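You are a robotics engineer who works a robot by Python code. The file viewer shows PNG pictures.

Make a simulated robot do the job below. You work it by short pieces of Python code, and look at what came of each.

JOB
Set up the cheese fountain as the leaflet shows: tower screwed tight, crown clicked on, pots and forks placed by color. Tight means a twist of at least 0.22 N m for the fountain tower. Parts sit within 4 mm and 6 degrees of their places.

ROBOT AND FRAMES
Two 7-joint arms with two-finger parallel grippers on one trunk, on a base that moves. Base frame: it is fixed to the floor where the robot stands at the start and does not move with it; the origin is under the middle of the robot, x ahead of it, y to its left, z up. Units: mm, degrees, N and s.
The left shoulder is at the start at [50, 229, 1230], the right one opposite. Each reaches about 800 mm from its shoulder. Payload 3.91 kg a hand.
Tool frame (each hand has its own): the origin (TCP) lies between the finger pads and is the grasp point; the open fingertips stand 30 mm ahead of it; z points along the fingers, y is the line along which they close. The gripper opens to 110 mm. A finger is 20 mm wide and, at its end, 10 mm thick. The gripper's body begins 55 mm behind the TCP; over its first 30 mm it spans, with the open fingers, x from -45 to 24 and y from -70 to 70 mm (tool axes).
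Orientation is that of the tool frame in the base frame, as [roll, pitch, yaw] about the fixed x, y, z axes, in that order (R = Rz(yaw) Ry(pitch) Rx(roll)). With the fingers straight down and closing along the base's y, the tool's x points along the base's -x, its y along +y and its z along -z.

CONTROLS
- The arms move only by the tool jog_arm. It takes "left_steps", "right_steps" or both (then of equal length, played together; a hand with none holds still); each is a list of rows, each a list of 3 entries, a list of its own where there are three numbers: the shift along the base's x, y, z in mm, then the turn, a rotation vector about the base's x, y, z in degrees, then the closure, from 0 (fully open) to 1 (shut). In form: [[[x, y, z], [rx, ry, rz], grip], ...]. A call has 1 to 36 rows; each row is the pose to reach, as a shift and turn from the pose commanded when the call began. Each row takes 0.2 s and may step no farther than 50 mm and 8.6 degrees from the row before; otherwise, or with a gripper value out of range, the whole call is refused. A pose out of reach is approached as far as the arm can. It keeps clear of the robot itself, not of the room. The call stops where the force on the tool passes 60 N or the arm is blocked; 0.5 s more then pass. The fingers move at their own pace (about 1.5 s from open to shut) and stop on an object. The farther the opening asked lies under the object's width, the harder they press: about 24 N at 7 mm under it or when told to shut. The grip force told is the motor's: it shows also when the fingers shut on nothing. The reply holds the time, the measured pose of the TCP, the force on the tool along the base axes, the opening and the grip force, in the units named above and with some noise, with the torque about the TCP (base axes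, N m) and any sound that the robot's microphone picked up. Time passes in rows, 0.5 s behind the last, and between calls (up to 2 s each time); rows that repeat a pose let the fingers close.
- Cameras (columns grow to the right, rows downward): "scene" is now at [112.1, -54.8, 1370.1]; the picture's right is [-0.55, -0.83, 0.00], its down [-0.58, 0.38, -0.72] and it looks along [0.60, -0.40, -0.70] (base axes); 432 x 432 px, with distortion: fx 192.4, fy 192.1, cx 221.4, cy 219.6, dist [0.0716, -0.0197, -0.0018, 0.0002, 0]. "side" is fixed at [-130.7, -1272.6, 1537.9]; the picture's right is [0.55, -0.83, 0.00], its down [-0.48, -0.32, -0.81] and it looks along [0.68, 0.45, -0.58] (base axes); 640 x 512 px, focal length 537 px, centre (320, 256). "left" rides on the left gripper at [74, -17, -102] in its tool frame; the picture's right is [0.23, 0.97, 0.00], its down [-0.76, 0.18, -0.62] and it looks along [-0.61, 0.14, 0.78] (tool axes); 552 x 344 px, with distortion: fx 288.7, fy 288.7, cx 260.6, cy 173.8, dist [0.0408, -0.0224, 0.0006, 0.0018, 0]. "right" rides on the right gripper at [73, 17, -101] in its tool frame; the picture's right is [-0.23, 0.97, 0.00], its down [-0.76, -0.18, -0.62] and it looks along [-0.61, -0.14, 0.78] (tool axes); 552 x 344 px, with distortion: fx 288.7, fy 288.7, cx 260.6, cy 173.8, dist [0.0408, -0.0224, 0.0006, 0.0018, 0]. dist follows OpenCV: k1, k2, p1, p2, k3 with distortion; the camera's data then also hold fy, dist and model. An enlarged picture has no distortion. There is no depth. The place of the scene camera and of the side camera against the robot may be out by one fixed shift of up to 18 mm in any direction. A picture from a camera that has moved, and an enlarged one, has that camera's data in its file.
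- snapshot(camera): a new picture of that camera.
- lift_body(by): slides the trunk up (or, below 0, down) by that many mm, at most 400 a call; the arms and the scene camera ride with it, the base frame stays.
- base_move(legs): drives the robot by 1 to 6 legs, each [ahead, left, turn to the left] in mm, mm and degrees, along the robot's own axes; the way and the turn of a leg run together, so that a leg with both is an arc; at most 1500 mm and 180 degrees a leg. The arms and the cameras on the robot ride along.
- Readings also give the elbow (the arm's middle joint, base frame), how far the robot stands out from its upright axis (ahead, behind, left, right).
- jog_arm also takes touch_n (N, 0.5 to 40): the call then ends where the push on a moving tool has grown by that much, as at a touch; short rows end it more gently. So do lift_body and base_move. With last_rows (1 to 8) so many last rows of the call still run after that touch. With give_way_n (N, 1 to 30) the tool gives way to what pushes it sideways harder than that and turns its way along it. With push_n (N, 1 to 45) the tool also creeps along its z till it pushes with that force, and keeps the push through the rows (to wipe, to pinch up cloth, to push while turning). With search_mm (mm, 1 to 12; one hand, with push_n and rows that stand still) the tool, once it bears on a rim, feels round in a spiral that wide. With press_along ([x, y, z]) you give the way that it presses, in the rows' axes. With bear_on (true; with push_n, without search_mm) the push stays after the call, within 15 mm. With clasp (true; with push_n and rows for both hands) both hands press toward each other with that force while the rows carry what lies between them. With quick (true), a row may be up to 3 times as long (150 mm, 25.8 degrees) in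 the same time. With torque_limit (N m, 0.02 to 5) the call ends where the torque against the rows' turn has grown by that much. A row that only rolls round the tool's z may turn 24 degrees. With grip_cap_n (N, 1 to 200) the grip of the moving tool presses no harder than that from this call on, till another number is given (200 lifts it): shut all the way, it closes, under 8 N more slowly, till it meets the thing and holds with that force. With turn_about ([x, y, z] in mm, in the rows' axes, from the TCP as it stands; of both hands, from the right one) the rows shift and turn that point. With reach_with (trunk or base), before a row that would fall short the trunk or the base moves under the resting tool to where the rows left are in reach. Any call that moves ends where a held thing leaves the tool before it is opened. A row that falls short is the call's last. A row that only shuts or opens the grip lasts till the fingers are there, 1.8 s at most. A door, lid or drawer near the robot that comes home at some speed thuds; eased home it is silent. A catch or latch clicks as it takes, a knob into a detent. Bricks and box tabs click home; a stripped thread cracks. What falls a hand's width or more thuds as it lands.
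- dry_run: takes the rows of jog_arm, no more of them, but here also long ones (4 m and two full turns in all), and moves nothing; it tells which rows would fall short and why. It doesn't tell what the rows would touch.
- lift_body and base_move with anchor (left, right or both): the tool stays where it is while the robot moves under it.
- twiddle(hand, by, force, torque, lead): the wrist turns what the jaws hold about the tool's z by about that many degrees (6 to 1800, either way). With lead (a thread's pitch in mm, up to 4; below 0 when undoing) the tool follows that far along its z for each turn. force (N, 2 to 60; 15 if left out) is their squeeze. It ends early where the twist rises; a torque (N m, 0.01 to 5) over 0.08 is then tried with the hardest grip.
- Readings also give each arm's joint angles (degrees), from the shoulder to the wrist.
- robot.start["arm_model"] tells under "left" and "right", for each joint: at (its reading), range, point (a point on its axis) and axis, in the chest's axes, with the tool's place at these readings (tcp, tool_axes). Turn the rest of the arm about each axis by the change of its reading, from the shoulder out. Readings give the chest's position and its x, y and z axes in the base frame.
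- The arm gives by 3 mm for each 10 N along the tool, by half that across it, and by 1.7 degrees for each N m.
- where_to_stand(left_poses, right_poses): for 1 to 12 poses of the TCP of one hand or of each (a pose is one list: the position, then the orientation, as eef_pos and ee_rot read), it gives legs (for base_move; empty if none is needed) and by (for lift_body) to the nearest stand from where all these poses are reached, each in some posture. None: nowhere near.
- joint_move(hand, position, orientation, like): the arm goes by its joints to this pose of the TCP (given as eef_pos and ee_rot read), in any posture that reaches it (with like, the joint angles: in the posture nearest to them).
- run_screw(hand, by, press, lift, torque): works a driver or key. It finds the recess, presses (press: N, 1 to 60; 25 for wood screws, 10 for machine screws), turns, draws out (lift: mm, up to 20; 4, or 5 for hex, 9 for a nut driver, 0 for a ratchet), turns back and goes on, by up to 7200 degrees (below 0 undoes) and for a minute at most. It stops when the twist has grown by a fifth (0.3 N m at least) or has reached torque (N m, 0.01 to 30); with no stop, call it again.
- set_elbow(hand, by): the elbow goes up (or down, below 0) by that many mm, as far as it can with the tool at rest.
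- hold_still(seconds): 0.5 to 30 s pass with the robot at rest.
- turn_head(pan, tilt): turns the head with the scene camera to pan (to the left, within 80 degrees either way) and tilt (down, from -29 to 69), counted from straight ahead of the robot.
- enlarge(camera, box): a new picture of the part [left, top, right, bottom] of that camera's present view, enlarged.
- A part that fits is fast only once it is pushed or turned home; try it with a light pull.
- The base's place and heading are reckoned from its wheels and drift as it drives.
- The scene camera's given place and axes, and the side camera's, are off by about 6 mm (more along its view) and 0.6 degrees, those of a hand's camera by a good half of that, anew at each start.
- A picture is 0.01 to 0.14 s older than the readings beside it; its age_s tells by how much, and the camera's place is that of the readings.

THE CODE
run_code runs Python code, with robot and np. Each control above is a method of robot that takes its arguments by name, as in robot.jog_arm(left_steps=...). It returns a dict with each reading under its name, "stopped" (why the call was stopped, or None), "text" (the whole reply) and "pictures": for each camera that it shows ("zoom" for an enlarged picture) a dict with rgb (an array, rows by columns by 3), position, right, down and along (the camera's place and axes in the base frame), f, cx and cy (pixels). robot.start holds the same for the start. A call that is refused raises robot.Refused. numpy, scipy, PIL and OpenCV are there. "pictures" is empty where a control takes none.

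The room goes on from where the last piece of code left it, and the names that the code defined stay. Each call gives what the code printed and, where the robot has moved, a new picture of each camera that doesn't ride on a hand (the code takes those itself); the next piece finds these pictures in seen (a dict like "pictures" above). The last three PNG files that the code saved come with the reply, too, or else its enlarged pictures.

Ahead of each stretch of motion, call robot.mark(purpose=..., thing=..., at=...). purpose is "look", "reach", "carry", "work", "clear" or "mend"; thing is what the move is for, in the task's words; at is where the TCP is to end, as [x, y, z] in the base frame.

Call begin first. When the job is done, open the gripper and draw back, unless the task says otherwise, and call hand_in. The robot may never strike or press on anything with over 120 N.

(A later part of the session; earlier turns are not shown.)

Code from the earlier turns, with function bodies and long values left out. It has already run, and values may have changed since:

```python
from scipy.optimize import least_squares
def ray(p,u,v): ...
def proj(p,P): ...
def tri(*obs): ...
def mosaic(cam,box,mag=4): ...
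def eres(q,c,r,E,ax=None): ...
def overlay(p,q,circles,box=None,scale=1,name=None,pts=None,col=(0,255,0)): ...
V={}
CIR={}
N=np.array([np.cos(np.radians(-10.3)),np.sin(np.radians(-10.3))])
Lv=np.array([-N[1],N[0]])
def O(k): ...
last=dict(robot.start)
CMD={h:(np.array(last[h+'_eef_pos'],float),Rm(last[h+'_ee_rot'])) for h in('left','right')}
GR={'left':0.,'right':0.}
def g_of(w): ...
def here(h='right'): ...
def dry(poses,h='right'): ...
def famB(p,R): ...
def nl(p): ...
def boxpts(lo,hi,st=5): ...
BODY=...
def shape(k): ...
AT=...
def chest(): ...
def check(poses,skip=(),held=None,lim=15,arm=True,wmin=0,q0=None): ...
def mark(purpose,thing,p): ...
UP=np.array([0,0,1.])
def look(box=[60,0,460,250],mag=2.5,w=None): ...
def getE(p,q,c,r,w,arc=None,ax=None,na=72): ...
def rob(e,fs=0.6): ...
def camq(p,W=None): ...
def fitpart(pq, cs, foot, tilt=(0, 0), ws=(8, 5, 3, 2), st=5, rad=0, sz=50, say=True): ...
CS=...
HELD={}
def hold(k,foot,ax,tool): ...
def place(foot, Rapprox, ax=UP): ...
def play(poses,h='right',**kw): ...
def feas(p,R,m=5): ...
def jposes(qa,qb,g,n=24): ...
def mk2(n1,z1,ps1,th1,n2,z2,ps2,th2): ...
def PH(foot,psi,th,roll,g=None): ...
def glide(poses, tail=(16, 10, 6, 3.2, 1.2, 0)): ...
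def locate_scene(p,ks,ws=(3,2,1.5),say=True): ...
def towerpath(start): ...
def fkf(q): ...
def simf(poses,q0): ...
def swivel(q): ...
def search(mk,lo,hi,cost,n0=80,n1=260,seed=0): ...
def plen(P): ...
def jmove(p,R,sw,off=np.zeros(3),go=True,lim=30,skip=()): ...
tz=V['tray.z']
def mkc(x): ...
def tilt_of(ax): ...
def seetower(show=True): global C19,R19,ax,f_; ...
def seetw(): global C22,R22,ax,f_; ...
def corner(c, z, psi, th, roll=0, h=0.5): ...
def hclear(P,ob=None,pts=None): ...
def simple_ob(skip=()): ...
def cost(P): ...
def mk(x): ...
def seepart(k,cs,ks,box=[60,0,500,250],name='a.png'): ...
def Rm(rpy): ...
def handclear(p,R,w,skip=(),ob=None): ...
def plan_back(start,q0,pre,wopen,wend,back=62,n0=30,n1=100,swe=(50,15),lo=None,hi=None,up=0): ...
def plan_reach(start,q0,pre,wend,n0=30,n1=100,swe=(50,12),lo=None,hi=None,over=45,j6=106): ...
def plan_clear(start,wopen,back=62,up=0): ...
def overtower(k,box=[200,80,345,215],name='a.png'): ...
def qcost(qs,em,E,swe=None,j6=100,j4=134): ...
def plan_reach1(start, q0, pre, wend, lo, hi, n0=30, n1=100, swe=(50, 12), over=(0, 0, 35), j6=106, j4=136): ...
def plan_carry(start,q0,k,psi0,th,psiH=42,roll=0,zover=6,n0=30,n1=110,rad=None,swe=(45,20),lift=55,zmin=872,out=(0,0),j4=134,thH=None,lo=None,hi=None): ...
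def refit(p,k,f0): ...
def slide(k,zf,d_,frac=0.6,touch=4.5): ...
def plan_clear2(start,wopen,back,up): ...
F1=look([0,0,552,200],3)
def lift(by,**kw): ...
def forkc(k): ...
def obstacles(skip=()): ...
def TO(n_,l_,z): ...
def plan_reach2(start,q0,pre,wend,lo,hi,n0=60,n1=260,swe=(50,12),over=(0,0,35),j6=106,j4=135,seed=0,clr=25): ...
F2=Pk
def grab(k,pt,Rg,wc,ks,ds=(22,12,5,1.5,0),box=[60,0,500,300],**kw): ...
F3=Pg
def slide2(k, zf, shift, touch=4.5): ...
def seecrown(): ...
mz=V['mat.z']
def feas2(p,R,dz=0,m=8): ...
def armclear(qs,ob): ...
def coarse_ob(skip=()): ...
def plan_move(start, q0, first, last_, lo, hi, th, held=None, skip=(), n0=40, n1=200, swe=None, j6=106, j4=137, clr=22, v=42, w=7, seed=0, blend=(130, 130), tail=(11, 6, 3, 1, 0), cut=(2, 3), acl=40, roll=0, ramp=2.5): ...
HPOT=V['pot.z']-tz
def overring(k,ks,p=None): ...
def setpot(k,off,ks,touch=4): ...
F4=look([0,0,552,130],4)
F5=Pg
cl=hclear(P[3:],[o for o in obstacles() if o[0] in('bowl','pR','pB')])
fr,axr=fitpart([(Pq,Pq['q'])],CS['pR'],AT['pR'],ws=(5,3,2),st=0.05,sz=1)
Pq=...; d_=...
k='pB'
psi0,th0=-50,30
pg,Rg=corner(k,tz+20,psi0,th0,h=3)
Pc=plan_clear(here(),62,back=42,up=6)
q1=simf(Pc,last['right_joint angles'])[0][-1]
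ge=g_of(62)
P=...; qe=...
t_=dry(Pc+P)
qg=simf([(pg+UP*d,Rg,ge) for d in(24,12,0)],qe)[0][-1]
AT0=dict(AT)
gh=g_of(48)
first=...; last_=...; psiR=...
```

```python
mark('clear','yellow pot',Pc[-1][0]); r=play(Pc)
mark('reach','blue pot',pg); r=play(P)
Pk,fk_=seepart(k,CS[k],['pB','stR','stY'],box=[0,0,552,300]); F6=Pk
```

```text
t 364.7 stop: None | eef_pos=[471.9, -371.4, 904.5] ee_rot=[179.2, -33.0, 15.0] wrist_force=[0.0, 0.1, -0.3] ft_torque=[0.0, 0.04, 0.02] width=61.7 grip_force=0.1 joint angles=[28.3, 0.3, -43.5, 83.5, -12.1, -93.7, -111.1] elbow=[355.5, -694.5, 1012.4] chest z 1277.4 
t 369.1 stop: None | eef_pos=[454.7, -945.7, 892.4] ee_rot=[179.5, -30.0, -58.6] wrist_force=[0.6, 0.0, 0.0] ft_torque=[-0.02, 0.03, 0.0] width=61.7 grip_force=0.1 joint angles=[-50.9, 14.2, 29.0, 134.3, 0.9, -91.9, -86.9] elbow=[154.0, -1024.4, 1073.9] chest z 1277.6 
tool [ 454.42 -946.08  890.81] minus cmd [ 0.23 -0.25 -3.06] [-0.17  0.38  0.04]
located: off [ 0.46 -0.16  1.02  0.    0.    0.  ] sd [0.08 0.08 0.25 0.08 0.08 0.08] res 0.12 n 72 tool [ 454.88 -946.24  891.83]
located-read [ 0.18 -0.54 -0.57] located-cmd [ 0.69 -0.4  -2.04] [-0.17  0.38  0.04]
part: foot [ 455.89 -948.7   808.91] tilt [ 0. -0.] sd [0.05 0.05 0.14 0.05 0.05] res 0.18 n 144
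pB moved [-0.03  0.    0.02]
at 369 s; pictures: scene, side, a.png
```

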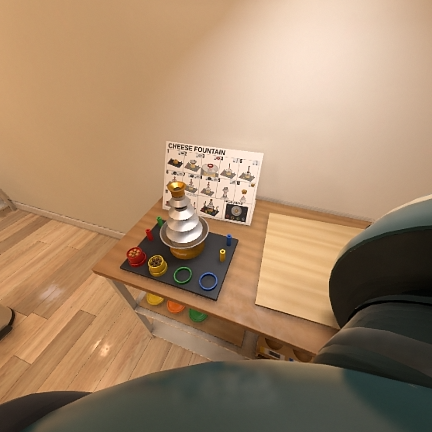

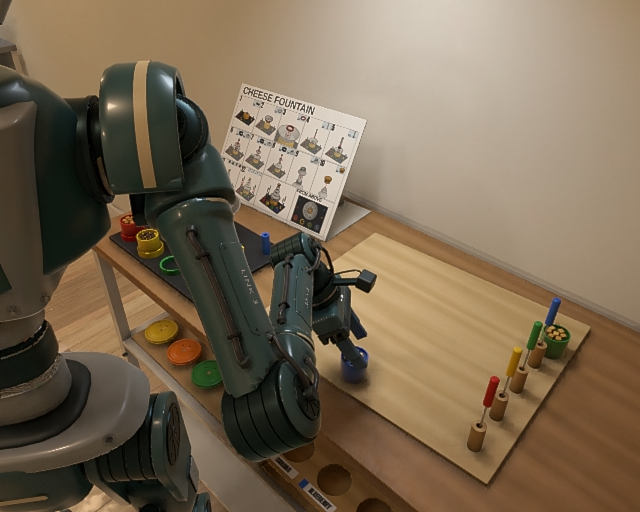

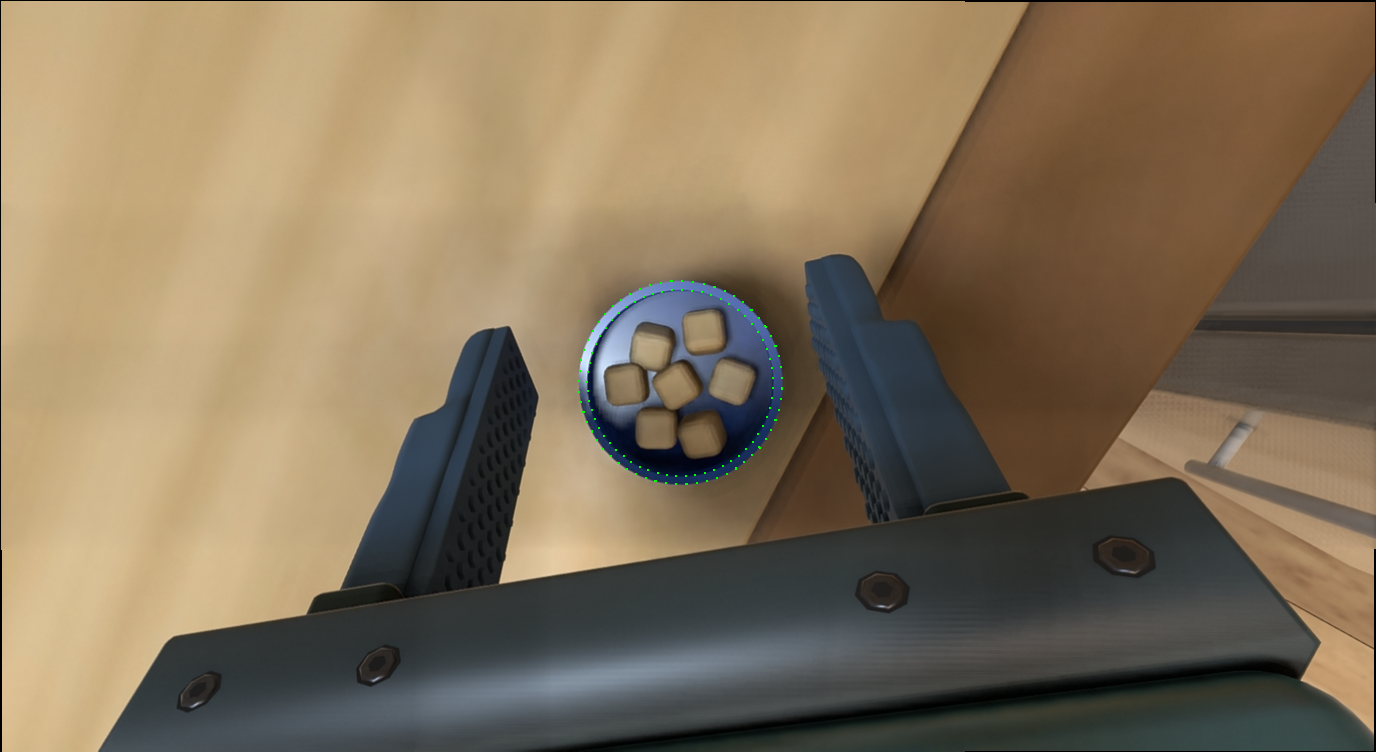

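```python
CMD['right']=(CMD['right'][0]+[0.4,-0.2,-1.6],CMD['right'][1])
Pg,f,ax=grab(k,pg,Rg,38,['pB'],ds=(26,15,7,2,0))
f=f+HPOT*(ax-UP); hold(k,f,UP,Pg['tool']); print(HELD['foot'])
gh=GR['right']; f0=here()[0]+here()[1]@HELD['foot']; psiR=22
first=[PH(f0+UP*20,psi0,th0,0,gh)]; last_=[PH([*(O('rB')-12*Lv),mz+42],psiR,th0,0,gh),PH([*O('rB'),mz+20],psiR,th0,0,gh)]
P,qe=plan_move(here(),last['right_joint angles'],first,last_,[590,-760,845,-45],[700,-560,880,20],th0,held=HELD['pts'],v=36,w=6,j4=137,cut=(3,4),clr=24,n0=20,n1=80)
check(P,held=HELD['pts'],lim=28,wmin=48); t_=dry(P)
if 'every row' in t_ and abs(HELD['foot'][1])<0.8 and 45<last['right_width']<49:
    mark('carry','blue pot',place([*O('rB'),mz],P[-1][1])[0]); r=play(P)
    Pq,d_=overring(k,['rG','hY','hYb','b2'])
```

```text
clear: 
joints end [-50.  13.  26. 128.  -2. -86. -86.] min [-51.  13.  26. 128.  -2. -90. -87.] max [-50.  14.  29. 133.   0. -86. -86.] err 0.1
t 371.2 stop: None | eef_pos=[454.1, -944.7, 860.4] ee_rot=[179.4, -30.0, -58.6] wrist_force=[0.0, 0.8, 0.0] ft_torque=[0.04, -0.01, 0.01] width=47.0 grip_force=22.7 joint angles=[-49.8, 13.5, 25.5, 128.9, -2.0, -87.2, -85.2] elbow=[153.6, -1021.1, 1070.1] chest z 1277.6 
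tool [ 453.53 -945.49  858.81] minus cmd [-0.66  0.35 -1.06] [-0.13  0.46  0.08]
located: off [ 0.41  0.41  1.31 -0.    0.    0.  ] sd [0.06 0.05 0.21 0.08 0.08 0.08] res 0.13 n 48 tool [ 453.94 -945.08  860.12]
located-cmd [-0.25  0.75  0.25]
part: foot [ 456.08 -948.4   808.86] tilt [ 0.4  -0.25] sd [0.64 0.59 0.2  0.78 0.86] res 0.21 n 102
pB moved [ 0.16  0.3  -0.03]
[-21.97  -0.19  46.5 ]
search 10.3 [ 598. -650.  848.  -12.]
path 19 [   1.   18.  -30.  116.  -11.  -94. -118.] sw 21.0 [ -50.   14.  -30.  116.  -13. -101. -119.] [  1.  23.  27. 136.  -0. -88. -86.] 0.5
clear: held-rB 4.8@0.98, held-table 6.7@0.0, fing-rB 24.9@0.98, fing-table 27.0@0.0
joints end [   1.   18.  -30.  116.  -11.  -94. -119.] min [ -50.   14.  -30.  116.  -13. -101. -119.] max [  1.  23.  27. 136.  -0. -88. -86.] err 0.2
19 rows: every row is in reach
t 375.5 stop: None | eef_pos=[475.9, -545.1, 885.4] ee_rot=[179.1, -30.0, 13.1] wrist_force=[0.2, 0.1, -0.9] ft_torque=[-0.01, 0.02, 0.01] width=47.0 grip_force=22.6 joint angles=[1.8, 17.0, -30.4, 115.3, -11.6, -95.0, -118.2] elbow=[328.6, -852.0, 978.7] chest z 1277.5 
tool [ 477.19 -545.71  885.38] minus cmd [0.72 1.54 0.3 ] [-0.3  -0.22 -0.36]
located: off [-0.8  -0.01 -0.14 -0.02 -0.02  0.03] sd [0.11 0.12 0.15 0.07 0.08 0.04] res 0.3 n 165 tool [ 476.39 -545.72  885.24]
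part: foot [ 480.53 -545.28  834.15] tilt [-0.32 -0.2 ] sd [0.22 0.22 0.16 0.29 0.29] res 0.16 n 104
pot-ring [ 0.02  1.25 20.33] slip [-0.12  0.04  0.15] loc-cmd [-0.08  1.53  0.16] read-cmd [-0.56  2.15  0.32]
at 375 s; pictures: scene, side, b.png, a.png
```

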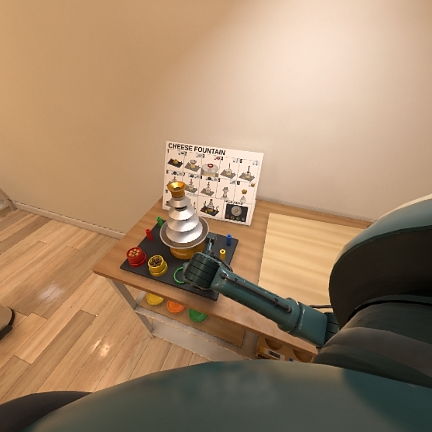

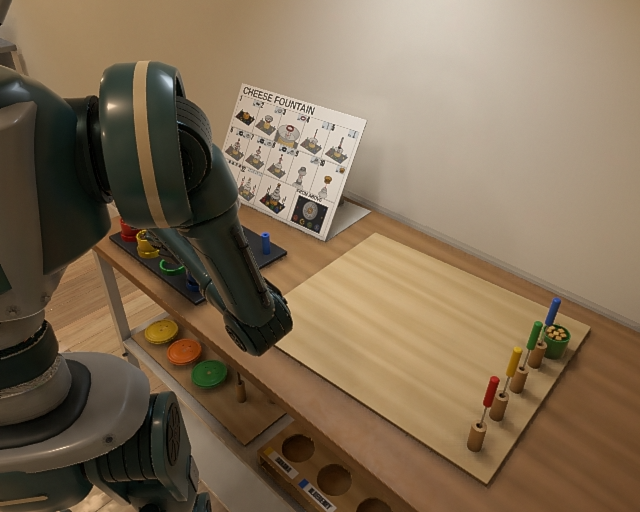

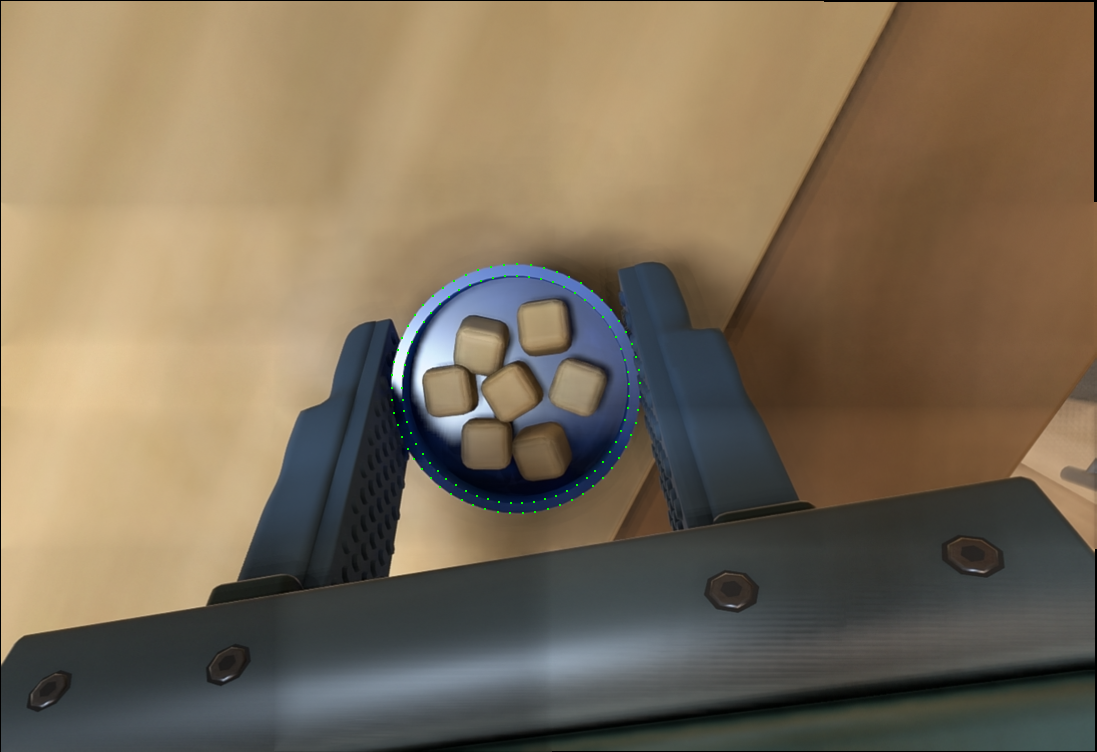

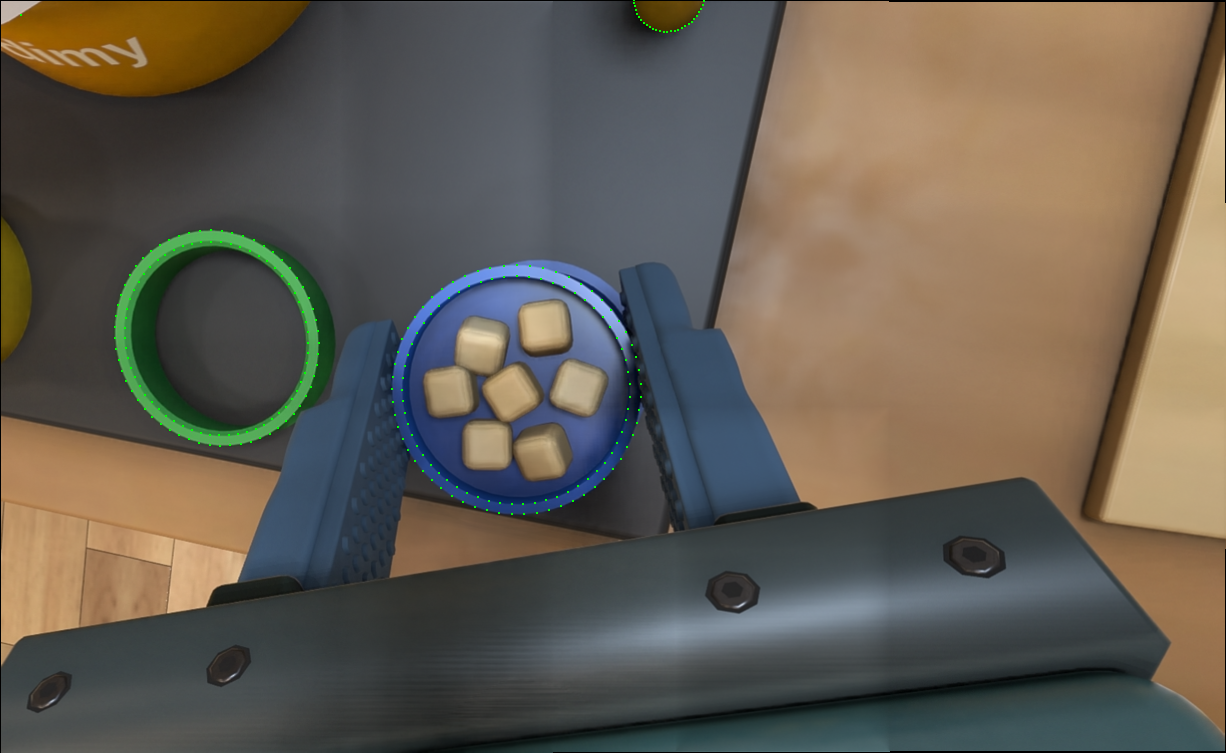

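```python
Pq,d_=setpot(k,np.array([0,1.1,0.2]),['rG','hYb','basebot'])
```

```text
t 377.8 stop: stopped in row 8 (right hand): the force on the tool changed by as much as was asked; the commanded pose now lies on the row's line, as far along as the tool got | eef_pos=[475.6, -546.9, 866.2] ee_rot=[179.2, -30.0, 13.1] wrist_force=[-0.2, -0.3, 0.3] ft_torque=[0.03, 0.02, 0.02] width=47.0 grip_force=22.2 joint angles=[0.6, 17.5, -31.0, 112.7, -12.0, -91.4, -116.6] elbow=[325.9, -856.6, 977.5] chest z 1277.5 
  off by [-0.86  0.35  4.12] 0.44
tool [ 476.62 -548.46  865.43] minus cmd [ 0.16 -1.21 -0.77] [-0.17 -0.15 -0.23]
located: off [-0.4   0.45 -0.2  -0.01 -0.03  0.01] sd [0.14 0.12 0.26 0.08 0.07 0.07] res 0.4 n 152 tool [ 476.23 -548.01  865.23]
part: foot [ 480.33 -547.44  814.14] tilt [-0.16 -0.15] sd [0.22 0.22 0.16 0.29 0.29] res 0.19 n 104
pot-ring [-0.18 -0.91  0.32] slip [-0.12  0.04  0.16] loc-cmd [-0.24 -0.77 -0.97] read-cmd [-0.86  0.35  0.  ]
at 378 s; pictures: scene, side, a.png
```

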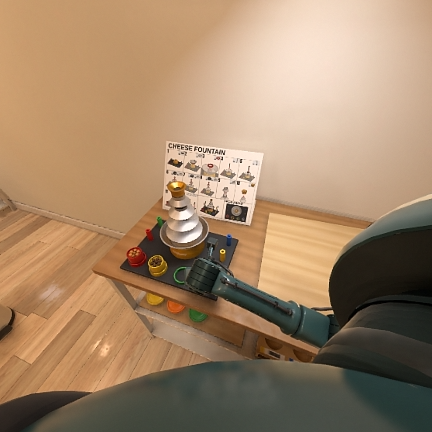

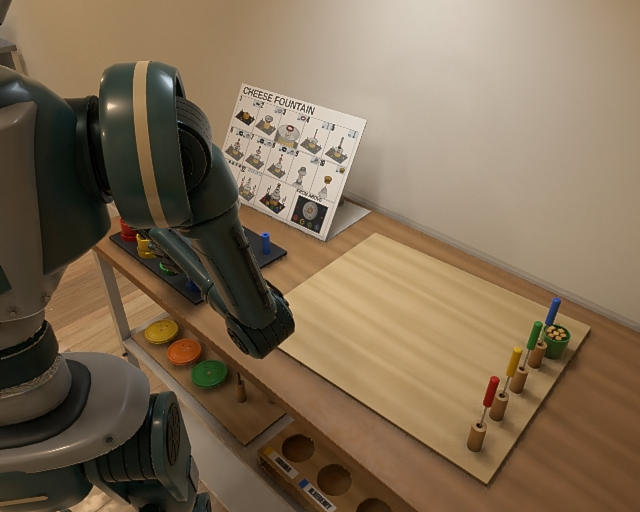

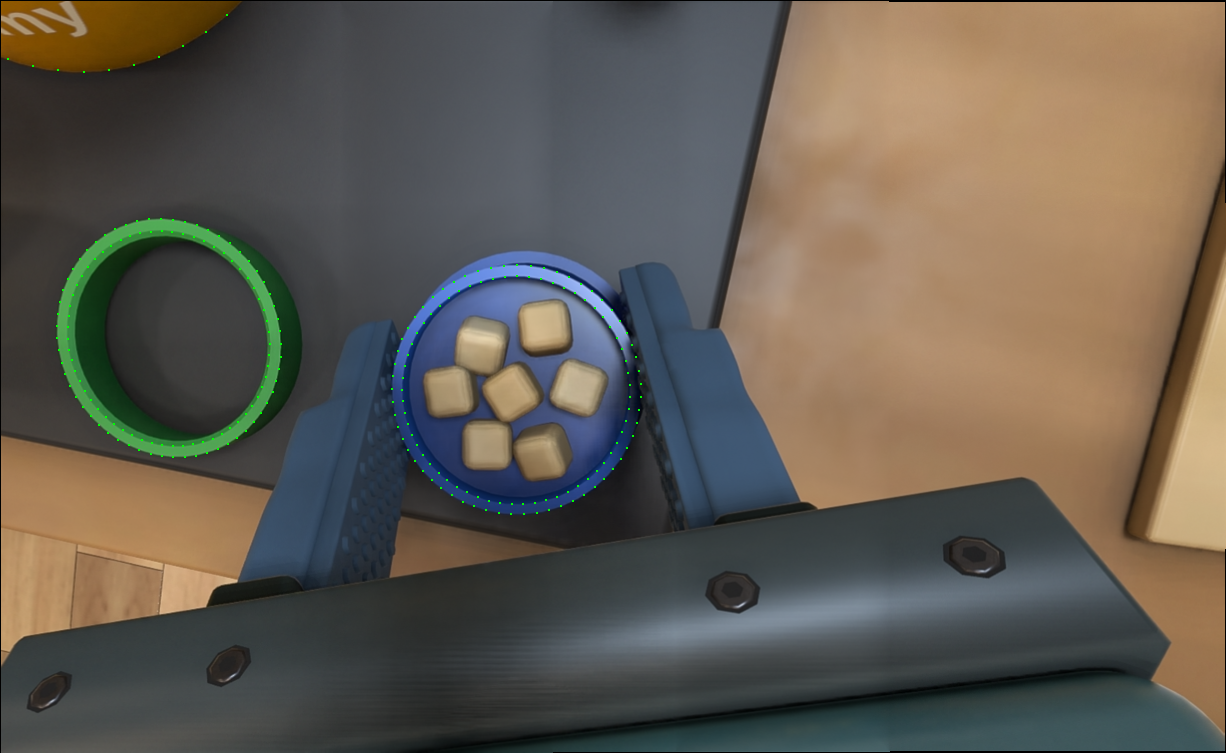

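```python
CMD['right']=(CMD['right'][0]+[-0.2,-0.4,-0.7],CMD['right'][1])
AT['pB']=np.r_[O('rB')+d_[:2],mz]
def fitcirc(pq,c,r,ws=(4,3,2),arc=None,sz=50,sr=50):
    y=np.r_[c,r].astype(float); y0=y.copy()
    for w in ws:
        ob=[(q,getE(p,q,y[:3],y[3],w*p.get('wf',1),arc,UP)) for p,q in pq]; ob=[o for o in ob if len(o[1])]
        ee=lambda y:np.concatenate([eres(q,y[:3],y[3],E,UP) for q,E in ob])
        s=least_squares(lambda y:np.r_[rob(ee(y),0.6),(y[2]-y0[2])/sz,(y[3]-y0[3])/sr],y); y=s.x
    print('circle',y.round(2),'nl',nl(y).round(2),'res',round(float(np.median(np.abs(ee(y)))),2),[len(o[1]) for o in ob]); return y
pq=[(F,F['q']) for F in(F2,F3,F4,F5)]
yB=fitcirc(pq,np.r_[O('stB'),857.5],11); yBh=fitcirc(pq,yB[:3],4.9,ws=(3,2))
yP=fitcirc(pq,np.r_[O('pG'),V['pot.z']],24)
yG=fitcirc(pq[2:],np.r_[O('stG'),yB[2]],11,ws=(6,4,2),sz=0.1)
yY=fitcirc(pq[2:]+[(F1,F1['q'])],np.r_[O('stY'),yB[2]],11,ws=(8,5,3,2),sz=0.1)
yR=fitcirc([(F1,F1['q'])],np.r_[O('stR'),yB[2]],11,ws=(8,5,3,2),sz=0.1)
print('gap',np.linalg.norm(yB[:2]-yP[:2])-yB[3]-yP[3], np.degrees(np.arctan2(*(nl(yB)-nl(yP))[::-1])))
cc=[(y[:3],y[3]) for y in(yB,yBh,yP,yG,yY,yR)]
overlay(F4,F4['q'],cc,name='a.png',scale=0.7); overlay(F3,F3['q'],cc,name='b.png')
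```

```text
circle [  662.89 -1200.83   858.67    10.98] nl [  853.24 -1073.5 ] res 0.32 [63, 64, 64, 65]
circle [  662.88 -1200.73   859.77     5.04] nl [  853.21 -1073.4 ] res 0.75 [45, 44, 39, 52]
circle [  713.43 -1215.47   854.52    23.92] nl [  905.44 -1080.09] res 0.13 [38, 30, 48, 39]
circle [  588.69 -1193.03   858.66    10.95] nl [  778.73 -1077.34] res 0.19 [28, 60]
circle [  513.84 -1185.69   858.55    10.98] nl [  703.64 -1081.73] res 0.19 [59, 12, 31]
circle [  438.86 -1178.09   858.67    11.  ] nl [  628.39 -1085.89] res 0.08 [51]
gap 17.717741575543936 172.80219564905164
at 378 s; pictures: a.png, b.png
```

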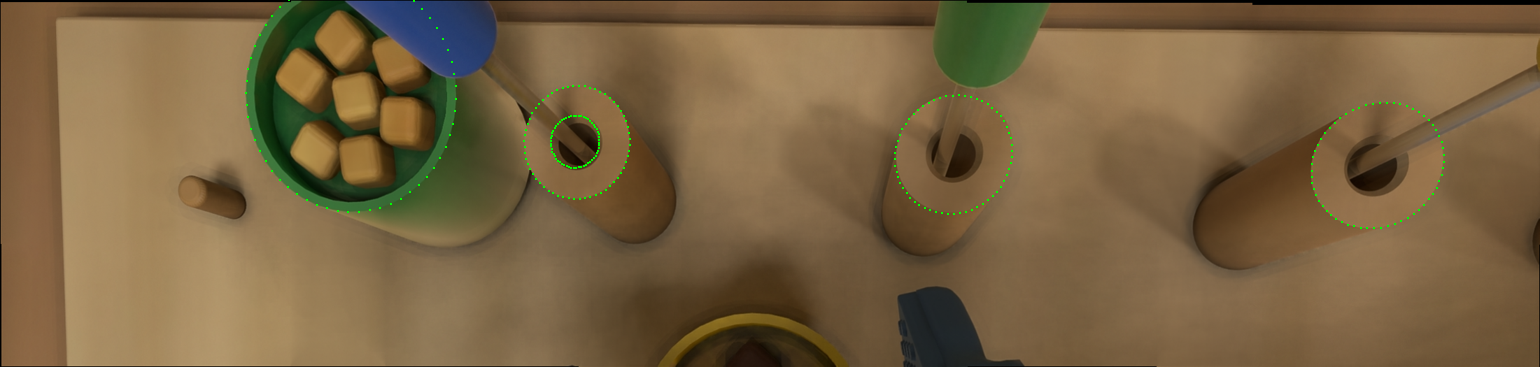

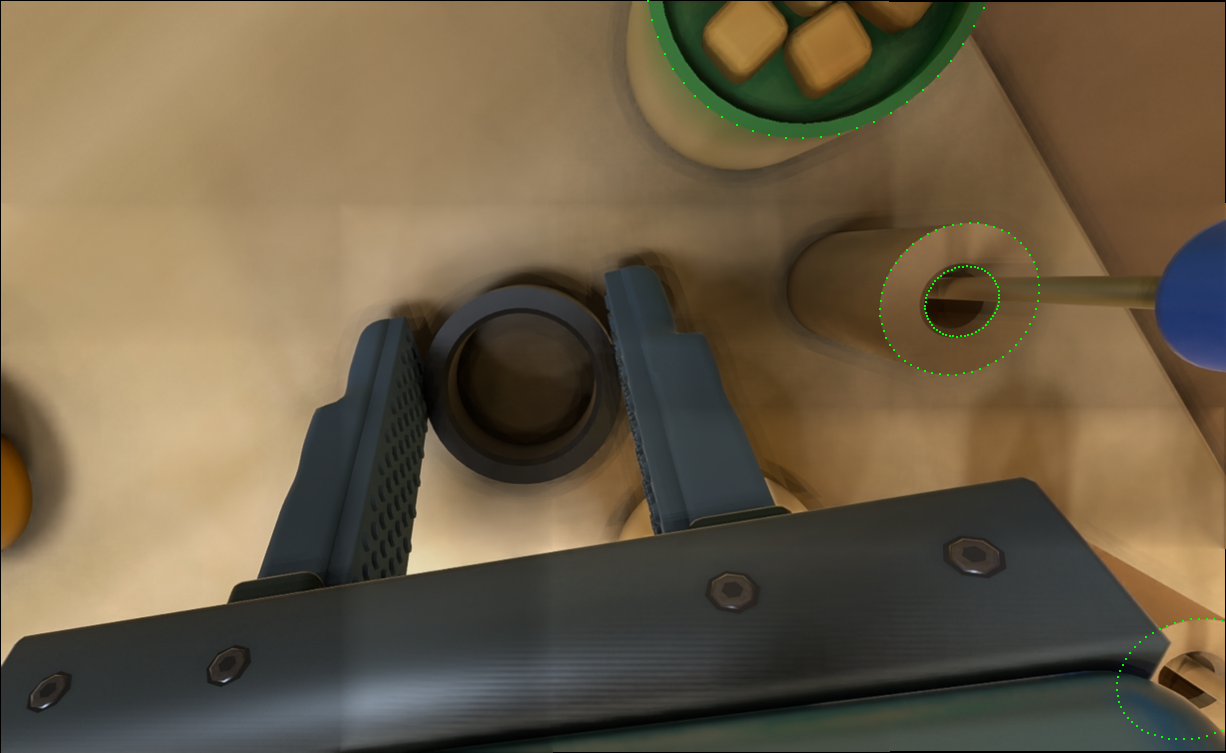

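```python
for x,y in zip('BGYR',(yB,yG,yY,yR)): V['st'+x+'.x'],V['st'+x+'.y']=y[:2]
V['st.z']=858.65
Xp,res=tri((F4['q'],192/0.7,190/0.7),(F5['q'],71,137)); print('peg top',Xp,nl(Xp),res)
# finger outline: back-project picture points onto the plane x=+10 of the tool
t,R=F3['tool']; q=F3['q']
def ontool(u,v,x=10):
    o,d=ray(q,u,v); o=R.T@(o-t); d=R.T@d; return (o+d*(x-o[0])/d[0]).round(1)
for nm,(u,v) in dict(r_in=(605,271),r_tip=(650,266),r_tip2=(668,290),r_step_in=(676,333),r_step_out=(704,335),r_mid=(722,400),r_base=(772,505),l_in=(408,318),l_tip=(365,324),l_step_in=(346,393),l_step_out=(316,409),l_mid=(302,468),l_base=(258,577)).items(): print(nm,ontool(u,v))
Zf=look([215,80,420,240],3); overlay(Zf,camq(Zf),[],name='a.png'); print(last['right_width'])
```

```text
peg top [  779.64 -1208.51   821.13] [  969.75 -1062.92] [0.1, 0.1]
r_in [10.  21.7 30.1]
r_tip [10.  30.5 28.1]
r_tip2 [10.  32.2 17. ]
r_step_in [10.  30.9  1.7]
r_step_out [10.  35.2 -0.6]
r_mid [ 10.  34. -19.]
r_base [ 10.   34.9 -41.8]
l_in [ 10.  -20.4  28.1]
l_tip [ 10.  -30.3  29.5]
l_step_in [ 10.  -29.9   3.8]
l_step_out [ 10.  -35.2   0.4]
l_mid [ 10.  -34.  -16.5]
l_base [ 10.  -35.3 -39.6]
tool [ 476.62 -548.46  865.43] minus cmd [ 0.36 -0.81 -0.07] [-0.17 -0.15 -0.23]
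47.0
at 378 s; pictures: a.png
```

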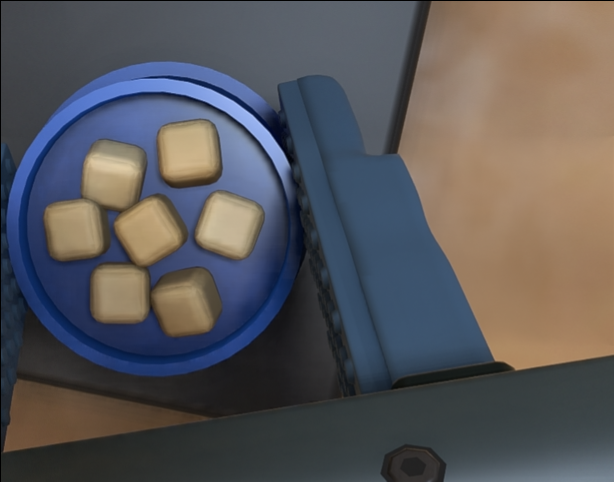

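```python
def handpts(w):
    f=np.vstack([boxpts([-10,w/2,2],[10,w/2+11,30],2.0),boxpts([-10.5,w/2,-55],[10.5,w/2+15.5,2],3.0)])
    return dict(BODY,fing=np.vstack([f,f*[1,-1,1]]))
V['peg.x'],V['peg.y']=Xp[:2]
def obstacles(skip=()):
    ob=[(k,*c[:2],r,c[2]+a,c[2]+b) for k,c in AT.items() if k not in skip for r,a,b in shape(k)]
    ob+=[('base',*O('hub'),65.5,800,866.5),('hub',*O('hub'),19.9,800,893),('hub',*O('hub'),4,800,909),('peg',*O('peg'),4,800,824)]
    for c in 'RYGB': ob+=[('r'+c,*O('r'+c),28.9,800,829),('h'+c,*O('h'+c),9,800,864.5),('stand'+c,*O('st'+c),11.0,800,858.8)]
    return [o for o in ob if o[0] not in skip]
k='pG'; ob=[o for o in obstacles((k,)) if o[0] in('peg','standB','fB','standG','fG')]
for th in(38,45,52):
    for psi in(-105,-97,-90,-85,-80,-75):
        p,R=corner(k,tz+28,psi,th,h=1.5); c=handclear(p,R,53,ob=ob)
        print(th,psi,c,[round(feas2(p,R,dz)[0]) for dz in(0,-50,-100,-150,-200)])
```

```text
38 -105 [('standB', (3.7, 'fing')), ('fB', (6.2, 'fing'))] [646, 627, 612, 601, 594]
38 -97 [('fB', (3.1, 'fing')), ('standB', (4.2, 'fing'))] [630, 611, 595, 584, 576]
38 -90 [('standB', (2.3, 'fing')), ('fB', (2.8, 'fing'))] [616, 597, 581, 569, 562]
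38 -85 [('standB', (-0.2, 'fing')), ('fB', (2.2, 'fing'))] [607, 588, 572, 560, 552]
38 -80 [('standB', (-0.2, 'fing')), ('fB', (1.2, 'fing'))] [599, 579, 562, 550, 542]
38 -75 [('fB', (-0.4, 'rail')), ('standB', (-0.2, 'fing'))] [591, 570, 554, 541, 533]
45 -105 [('standB', (3.7, 'fing')), ('fB', (7.0, 'fing'))] [651, 631, 615, 603, 594]
45 -97 [('standB', (4.2, 'fing')), ('fB', (4.8, 'fing'))] [633, 613, 596, 583, 574]
45 -90 [('standB', (2.6, 'fing')), ('fB', (2.9, 'fing'))] [617, 597, 579, 566, 557]
45 -85 [('standB', (-0.1, 'fing')), ('fB', (2.3, 'fing'))] [607, 586, 568, 554, 545]
45 -80 [('standB', (-2.2, 'fing')), ('fB', (1.3, 'fing'))] [597, 575, 557, 543, 534]
45 -75 [('standB', (-2.5, 'fing')), ('fB', (-0.0, 'fing'))] [587, 565, 547, 533, 523]
52 -105 [('standB', (3.7, 'fing')), ('fB', (7.0, 'fing'))] [659, 638, 620, 606, 596]
52 -97 [('standB', (4.2, 'fing')), ('fB', (7.6, 'fing'))] [638, 617, 598, 584, 573]
52 -90 [('standB', (3.2, 'fing')), ('fB', (3.6, 'fing'))] [621, 599, 580, 565, 554]
52 -85 [('standB', (0.2, 'fing')), ('fB', (2.2, 'fing'))] [609, 586, 567, 552, 541]
52 -80 [('standB', (-2.0, 'fing')), ('fB', (1.2, 'fing'))] [598, 575, 555, 539, 528]
52 -75 [('standB', (-4.2, 'fing')), ('fB', (-0.1, 'fing'))] [587, 564, 544, 527, 516]
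at 378 s; pictures: none, as the robot has not moved
```

```python
Sd=mosaic('side',[0,280,300,512],3); Sd['st']='S0'; qs_=camq(Sd); im=overlay(Sd,qs_,[],name='a.png')
print(im.size, last['stands out'], last['chest position'], last['left_eef_pos'], nl(np.array(last['left_eef_pos'])), last['left_elbow'], nl(np.array(last['left_elbow'])))
c,Rz=chest(); base=np.array([*last['robot x, y, heading'][:2],0])
pts=[base+Rz@[x,-100,z] for x in(0,100,200,300,400) for z in(400,500,600,700,800)]
overlay(Sd,qs_,[],name='a.png',pts=np.array(pts))
print(proj(qs_,np.array(pts)).round().reshape(5,5,2).tolist())
```

```text
(899, 694) [433.0, 295.0, 601.0, 378.0] [57.9, -681.8, 1277.5] [49.3, -173.4, 1066.7] [  87.26 -154.04] [-267.1, -245.2, 1276.7] [-214.11 -274.2 ]
[[[511.0, 895.0], [485.0, 819.0], [457.0, 734.0], [424.0, 637.0], [386.0, 528.0]], [[521.0, 745.0], [498.0, 667.0], [472.0, 580.0], [443.0, 482.0], [410.0, 372.0]], [[530.0, 615.0], [508.0, 536.0], [485.0, 448.0], [459.0, 351.0], [429.0, 243.0]], [[537.0, 501.0], [517.0, 422.0], [496.0, 335.0], [472.0, 239.0], [446.0, 132.0]], [[543.0, 401.0], [525.0, 322.0], [506.0, 236.0], [484.0, 142.0], [460.0, 38.0]]]
at 378 s; pictures: a.png
```

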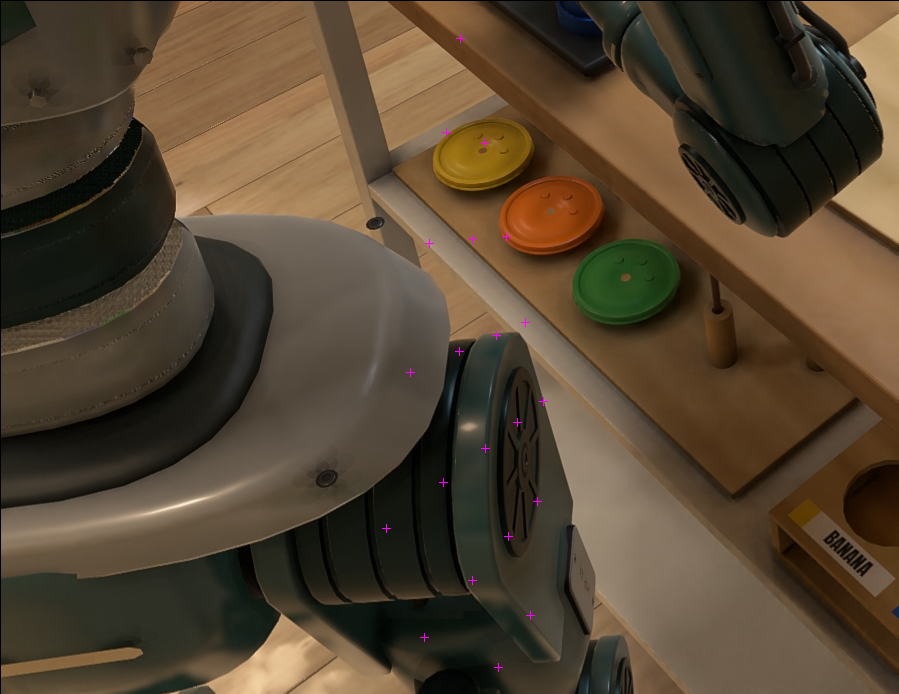

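```python
def scanpose(p,R,dz,ob,m=8):
    c0=list(last['chest position']); last['chest position']=[c0[0],c0[1],c0[2]+dz]
    try:
        c,Rz=chest(); rs=[r for r in famB(Rz.T@(p-c),Rz.T@R) if r[3]>m]; d=np.linalg.norm(Rz.T@(p-190*R[:,2]-c)-[50,-229,0])
        ok=[r[0] for r in rs[::2] if armclear([r[1]],ob)>30]
    finally: last['chest position']=c0
    return f'{d:.0f}'+(f'[{ok[0]},{ok[-1]}]' if ok and d<592 else 'X')
AT0=dict(AT); AT['pG']=np.r_[O('rG'),mz]; obF=coarse_ob(('fR','fY','fG','fB')); AT.update(AT0)
for dz in(-50,-130):
  for x in 'RG':
    for th in(35,48,60):
        row=[]
        for psi in(10,25,40,55):
            p,R=corner('h'+x,928,psi,th,h=3); hc=handclear(p,R,30,ob=obF)[0]
            row.append(f'{psi}:{hc[0]}{hc[1][0]:.0f} '+scanpose(p,R,dz,obF)+' '+scanpose(p+UP*60,R,dz,obF)+' |')
        print(dz,'h'+x,th,' '.join(row))
```

```text
-50 hR 35 10:bowl47 598X 590[15,125] | 25:small38 574[0,130] 565[5,125] | 40:small24 556[-5,125] 547[0,130] | 55:cap17 546X 537[15,125] |
-50 hR 48 10:bowl47 589[15,125] 577[15,125] | 25:mid38 556[5,125] 543[5,125] | 40:small22 531[-5,125] 518[0,130] | 55:small-0 517X 504[10,130] |
-50 hR 60 10:bowl47 588[20,130] 573[20,130] | 25:mid34 549[5,125] 532[5,125] | 40:mid12 519[-5,125] 501[-5,125] | 55:small-3 502[5,125] 484[5,125] |
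-50 hG 35 10:small34 624X 616X | 25:small25 602X 594X | 40:small16 587X 579[-10,130] | 55:cap19 581X 572[50,130] |
-50 hG 48 10:mid31 610X 599X | 25:small9 580[-10,10] 568[-5,125] | 40:small-1 559X 547X | 55:cap-4 550X 538X |
-50 hG 60 10:mid22 606X 591[5,125] | 25:small7 570[-5,125] 554[-5,125] | 40:small-5 545X 528X | 55:stack-13 534X 516X |
-130 hR 35 10:bowl47 588[15,125] 588[15,125] | 25:small38 564[5,125] 563[5,125] | 40:small24 546[0,130] 545[0,130] | 55:cap17 535X 535[15,125] |
-130 hR 48 10:bowl47 574[15,125] 571[20,130] | 25:mid38 541[5,125] 537[10,130] | 40:small22 515[0,130] 511[0,130] | 55:small-0 501X 496[15,125] |
-130 hR 60 10:bowl47 569[20,130] 561[20,130] | 25:mid34 528[5,125] 520[10,130] | 40:mid12 497[0,130] 488[0,130] | 55:small-3 479[10,130] 470[10,130] |
-130 hG 35 10:small34 615X 614X | 25:small25 592X 592X | 40:small16 577X 577[75,125] | 55:cap19 570X 570[80,130] |
-130 hG 48 10:mid31 596X 593X | 25:small9 566[-5,5] 562[-5,125] | 40:small-1 544X 540X | 55:cap-4 535X 531X |
-130 hG 60 10:mid22 588[5,125] 580[10,130] | 25:small7 550[-5,125] 542[0,130] | 40:small-5 524X 516X | 55:stack-13 512X 504X |
at 378 s; pictures: none, as the robot has not moved
```

```python
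cK=list(last['chest position'])
def at_stance(dl,dn=0): last['chest position']=[*(np.array(cK[:2])+dl*Lv+dn*N),cK[2]]
try:
  for dl in(110,160):
    at_stance(dl)
    for dz in(-70,):
      for th in(30,45):
        for x,psis in(('G',(10,20,30,40)),('R',(15,30,45)),('B',(0,15,30)),('Y',(0,15,30))):
            row=[]
            for psi in psis:
                p,R=corner('h'+x,928,psi,th,h=3); hc=handclear(p,R,30,ob=obF)[0]
                row.append(f'{psi}:{hc[0]}{hc[1][0]:.0f} '+scanpose(p,R,dz,obF)+' '+scanpose(p+UP*60,R,dz,obF)+' |')
            print(dl,dz,th,'h'+x,' '.join(row))
        for x in 'BGYR':
            obS=coarse_ob(('f'+x,'pG')); row=[]
            for psi in(-45,-65):
                p,R=corner('f'+x,923,psi,th,h=3); hc=handclear(p,R,36,ob=obS)[0]
                row.append(f'{psi}:{hc[0]}{hc[1][0]:.0f} '+scanpose(p,R,dz,obS)+' '+scanpose(p+UP*60,R,dz,obS)+' |')
            print(dl,dz,th,'f'+x,' '.join(row))
finally: last['chest position']=cK
```

```text
110 -70 30 hG 10:small36 629X 624X | 20:small32 616X 611X | 30:small29 605X 600X | 40:small25 598X 592X |
110 -70 30 hR 15:small46 594X 588[10,130] | 30:small34 575[0,130] 569[0,130] | 45:small25 562[-5,125] 556[-5,125] |
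110 -70 30 hB 0:small44 394[-20,115] 386[75,115] | 15:bowl55 379[-5,115] 370[60,110] | 30:bowl55 371[10,110] 362[45,105] |
110 -70 30 hY 0:bowl47 349[75,115] 339[85,115] | 15:bowl48 330[60,120] 321[75,115] | 30:bowl49 319[40,110] 308[60,110] |
110 -70 30 fB -45:fG29 485[10,70] 478[10,60] | -65:fG30 500[-20,70] 492[-20,60] |
110 -70 30 fG -45:fY30 428[15,65] 420[20,60] | -65:fY31 439[-10,60] 431[45,55] |
110 -70 30 fY -45:fR30 375[-20,55] 366[35,55] | -65:fR30 382[0,60] 373[55,55] |
110 -70 30 fR -45:fY33 333[-20,55] 322[40,50] | -65:fY34 334[25,55] 323[55,55] |
110 -70 45 hG 10:small32 609X 600X | 20:small18 589[-5,25] 580[-5,125] | 30:small9 572X 563[-10,130] | 40:small1 560X 551X |
110 -70 45 hR 15:small47 575[10,130] 566[10,130] | 30:small34 546[0,130] 536[5,125] | 45:small14 525[-5,125] 515[-5,125] |
110 -70 45 hB 0:mid42 374[-15,115] 359[-15,115] | 15:bowl55 349[-10,110] 334[0,110] | 30:bowl55 336[10,110] 320[15,105] |
110 -70 45 hY 0:bowl47 336[-15,120] 320[-10,125] | 15:bowl48 307[-15,115] 290[-10,115] | 30:bowl51 288[0,110] 269[5,115] |
110 -70 45 fB -45:fG19 448[5,65] 436[10,60] | -65:fG28 471[-20,70] 459[-20,70] |
110 -70 45 fG -45:fY19 392[15,65] 377[15,55] | -65:fY29 409[-15,65] 395[-10,60] |
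110 -70 45 fY -45:fR20 340[-20,65] 324[-20,55] | -65:fR29 351[-5,65] 335[0,60] |
110 -70 45 fR -45:fY35 300[-20,65] 281[-20,55] | -65:fY35 302[5,65] 283[10,60] |
160 -70 30 hG 10:small36 629X 624X | 20:small32 616X 611X | 30:small29 605X 600X | 40:small25 598X 592X |
160 -70 30 hR 15:small46 594X 588[10,130] | 30:small34 575[0,130] 569[0,130] | 45:small25 562[-5,125] 556[-5,125] |
160 -70 30 hB 0:small44 394[-20,115] 386[75,115] | 15:bowl55 379[-5,115] 370[60,110] | 30:bowl55 371[10,110] 362[45,105] |
160 -70 30 hY 0:bowl47 349[75,115] 339[85,115] | 15:bowl48 330[60,120] 321[75,115] | 30:bowl49 319[40,110] 308[60,110] |
160 -70 30 fB -45:fG29 485[10,70] 478[10,60] | -65:fG30 500[-20,70] 492[-20,60] |
160 -70 30 fG -45:fY30 428[15,65] 420[20,60] | -65:fY31 439[-10,60] 431[45,55] |
160 -70 30 fY -45:fR30 375[-20,55] 366[35,55] | -65:fR30 382[0,60] 373[55,55] |
160 -70 30 fR -45:fY33 333[-20,55] 322[40,50] | -65:fY34 334[25,55] 323[55,55] |
160 -70 45 hG 10:small32 609X 600X | 20:small18 589[-5,25] 580[-5,125] | 30:small9 572X 563[-10,130] | 40:small1 560X 551X |
160 -70 45 hR 15:small47 575[10,130] 566[10,130] | 30:small34 546[0,130] 536[5,125] | 45:small14 525[-5,125] 515[-5,125] |
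160 -70 45 hB 0:mid42 374[-15,115] 359[-15,115] | 15:bowl55 349[-10,110] 334[0,110] | 30:bowl55 336[10,110] 320[15,105] |
160 -70 45 hY 0:bowl47 336[-15,120] 320[-10,125] | 15:bowl48 307[-15,115] 290[-10,115] | 30:bowl51 288[0,110] 269[5,115] |
160 -70 45 fB -45:fG19 448[5,65] 436[10,60] | -65:fG28 471[-20,70] 459[-20,70] |
160 -70 45 fG -45:fY19 392[15,65] 377[15,55] | -65:fY29 409[-15,65] 395[-10,60] |
160 -70 45 fY -45:fR20 340[-20,65] 324[-20,55] | -65:fR29 351[-5,65] 335[0,60] |
160 -70 45 fR -45:fY35 300[-20,65] 281[-20,55] | -65:fY35 302[5,65] 283[10,60] |
at 378 s; pictures: none, as the robot has not moved
```

```python
bK=list(last['robot x, y, heading'])
def at_stance(dl,dn=0,dh=0): last['robot x, y, heading']=[*(np.array(bK[:2])+dl*Lv+dn*N),bK[2]+dh]
try:
  for dl in(110,160):
    at_stance(dl)
    for dz in(-60,):
      for th in(35,48):
        for x,psis in(('G',(10,20,30)),('R',(15,30)),('B',(-30,-15,0,15)),('Y',(-30,-15,0,15))):
            row=[]
            for psi in psis:
                p,R=corner('h'+x,928,psi,th,h=3); hc=handclear(p,R,30,ob=obF)[0]
                row.append(f'{psi}:{hc[0]}{hc[1][0]:.0f} '+scanpose(p,R,dz,obF)+' '+scanpose(p+UP*60,R,dz,obF)+' |')
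            print(dl,dz,th,'h'+x,' '.join(row))
        for x in 'BGR':
            obS=coarse_ob(('f'+x,'pG')); row=[]
            for psi in(-45,-65):
                p,R=corner('f'+x,923,psi,th,h=3); hc=handclear(p,R,36,ob=obS)[0]
                row.append(f'{psi}:{hc[0]}{hc[1][0]:.0f} '+scanpose(p,R,dz,obS)+' '+scanpose(p+UP*60,R,dz,obS)+' |')
            print(dl,dz,th,'f'+x,' '.join(row))
finally: last['robot x, y, heading']=bK
```

```text
110 -60 35 hG 10:small34 525[-15,125] 517[-10,130] | 20:small27 511[-15,-15] 502[-15,125] | 30:small24 500X 491[-10,130] |
110 -60 35 hR 15:small46 486[-5,125] 477[-5,130] | 30:small34 465[-10,130] 456[-5,125] |
110 -60 35 hB -30:small23 363X 351[95,105] | -15:small30 337[-20,105] 324[85,105] | 0:small44 318[-10,100] 303[70,100] | 15:bowl55 306[10,100] 291[50,90] |
110 -60 35 hY -30:small34 313[100,110] 299[105,115] | -15:small46 286[-15,105] 270[95,105] | 0:bowl47 264X 246X | 15:bowl48 248X 230X |
110 -60 35 fB -45:fG26 538[25,65] 529[25,55] | -65:fG29 548[-20,70] 540[-15,55] |
110 -60 35 fG -45:fY27 490[-20,55] 480[-20,55] | -65:fY30 496[0,60] 486[0,50] |
110 -60 35 fR -45:fY34 415[-20,55] 404[-20,45] | -65:fY35 410[15,55] 398[15,55] |
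110 -60 48 hG 10:mid31 510[-10,130] 497[-10,130] | 20:small17 490[-10,20] 477[-10,130] | 30:small4 475X 462[-10,130] |
110 -60 48 hR 15:small47 472[-5,125] 459[-5,125] | 30:mid32 444[-10,130] 429[-5,125] |
110 -60 48 hB -30:small4 363X 346[-20,115] | -15:small25 329[-15,115] 309[-15,110] | 0:mid40 301[-15,105] 279[-5,100] | 15:bowl55 284[5,105] 261X |
110 -60 48 hY -30:mid32 321[-15,115] 301[115,115] | -15:small47 286[-15,110] 263X | 0:bowl47 255X 229X | 15:bowl48 233X 205X |
110 -60 48 fB -45:fG17 508[20,70] 495[20,60] | -65:fG28 523[-20,70] 510[-15,65] |
110 -60 48 fG -45:fY18 461[-20,65] 446[-20,55] | -65:fY29 469[-5,65] 455[0,60] |
110 -60 48 fR -45:fY36 391[-20,60] 373[-20,55] | -65:fY35 383[15,65] 366[15,55] |
160 -60 35 hG 10:small34 483[-15,125] 474[-15,125] | 20:small27 470[-15,-5] 460[-15,125] | 30:small24 460X 450[80,120] |
160 -60 35 hR 15:small46 441[-10,130] 431[-5,130] | 30:small34 422[-10,130] 411[-5,125] |
160 -60 35 hB -30:small23 334X 320[95,105] | -15:small30 310[-20,100] 296[80,90] | 0:small44 294[10,100] 278[65,85] | 15:bowl55 286[15,95] 270[45,85] |
160 -60 35 hY -30:small34 279[95,105] 262X | -15:small46 254X 236X | 0:bowl47 234X 215X | 15:bowl48 223X 203X |
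160 -60 35 fB -45:fG26 572[40,60] 564[40,50] | -65:fG29 580[-20,70] 572[-15,55] |
160 -60 35 fG -45:fY27 527[-20,60] 518[-20,45] | -65:fY30 531[0,60] 522[5,55] |
160 -60 35 fR -45:fY34 460[-20,0] 449[-20,0] | -65:fY35 453[20,60] 442[20,50] |
160 -60 48 hG 10:mid31 467[-15,125] 453[-10,130] | 20:small17 448[-15,25] 434[-15,125] | 30:small4 434X 420[-5,125] |
160 -60 48 hR 15:small47 427[-10,130] 412[-5,130] | 30:mid32 400[-10,130] 384[-10,130] |
160 -60 48 hB -30:small4 331X 312[-20,-10] | -15:small25 299[-15,110] 277[-15,105] | 0:mid40 276[-5,105] 252X | 15:bowl55 265X 240X |
160 -60 48 hY -30:mid32 285[-15,-5] 262X | -15:small47 251X 225X | 0:bowl47 225X 195X | 15:bowl48 209X 177X |
160 -60 48 fB -45:fG17 541[30,70] 529[30,60] | -65:fG28 552[-20,70] 540[-15,65] |
160 -60 48 fG -45:fY18 498[-20,65] 484[-20,55] | -65:fY29 503[0,60] 489[0,60] |
160 -60 48 fR -45:fY36 434[-20,55] 419[-20,0] | -65:fY35 424[20,60] 409[20,50] |
at 378 s; pictures: none, as the robot has not moved
```

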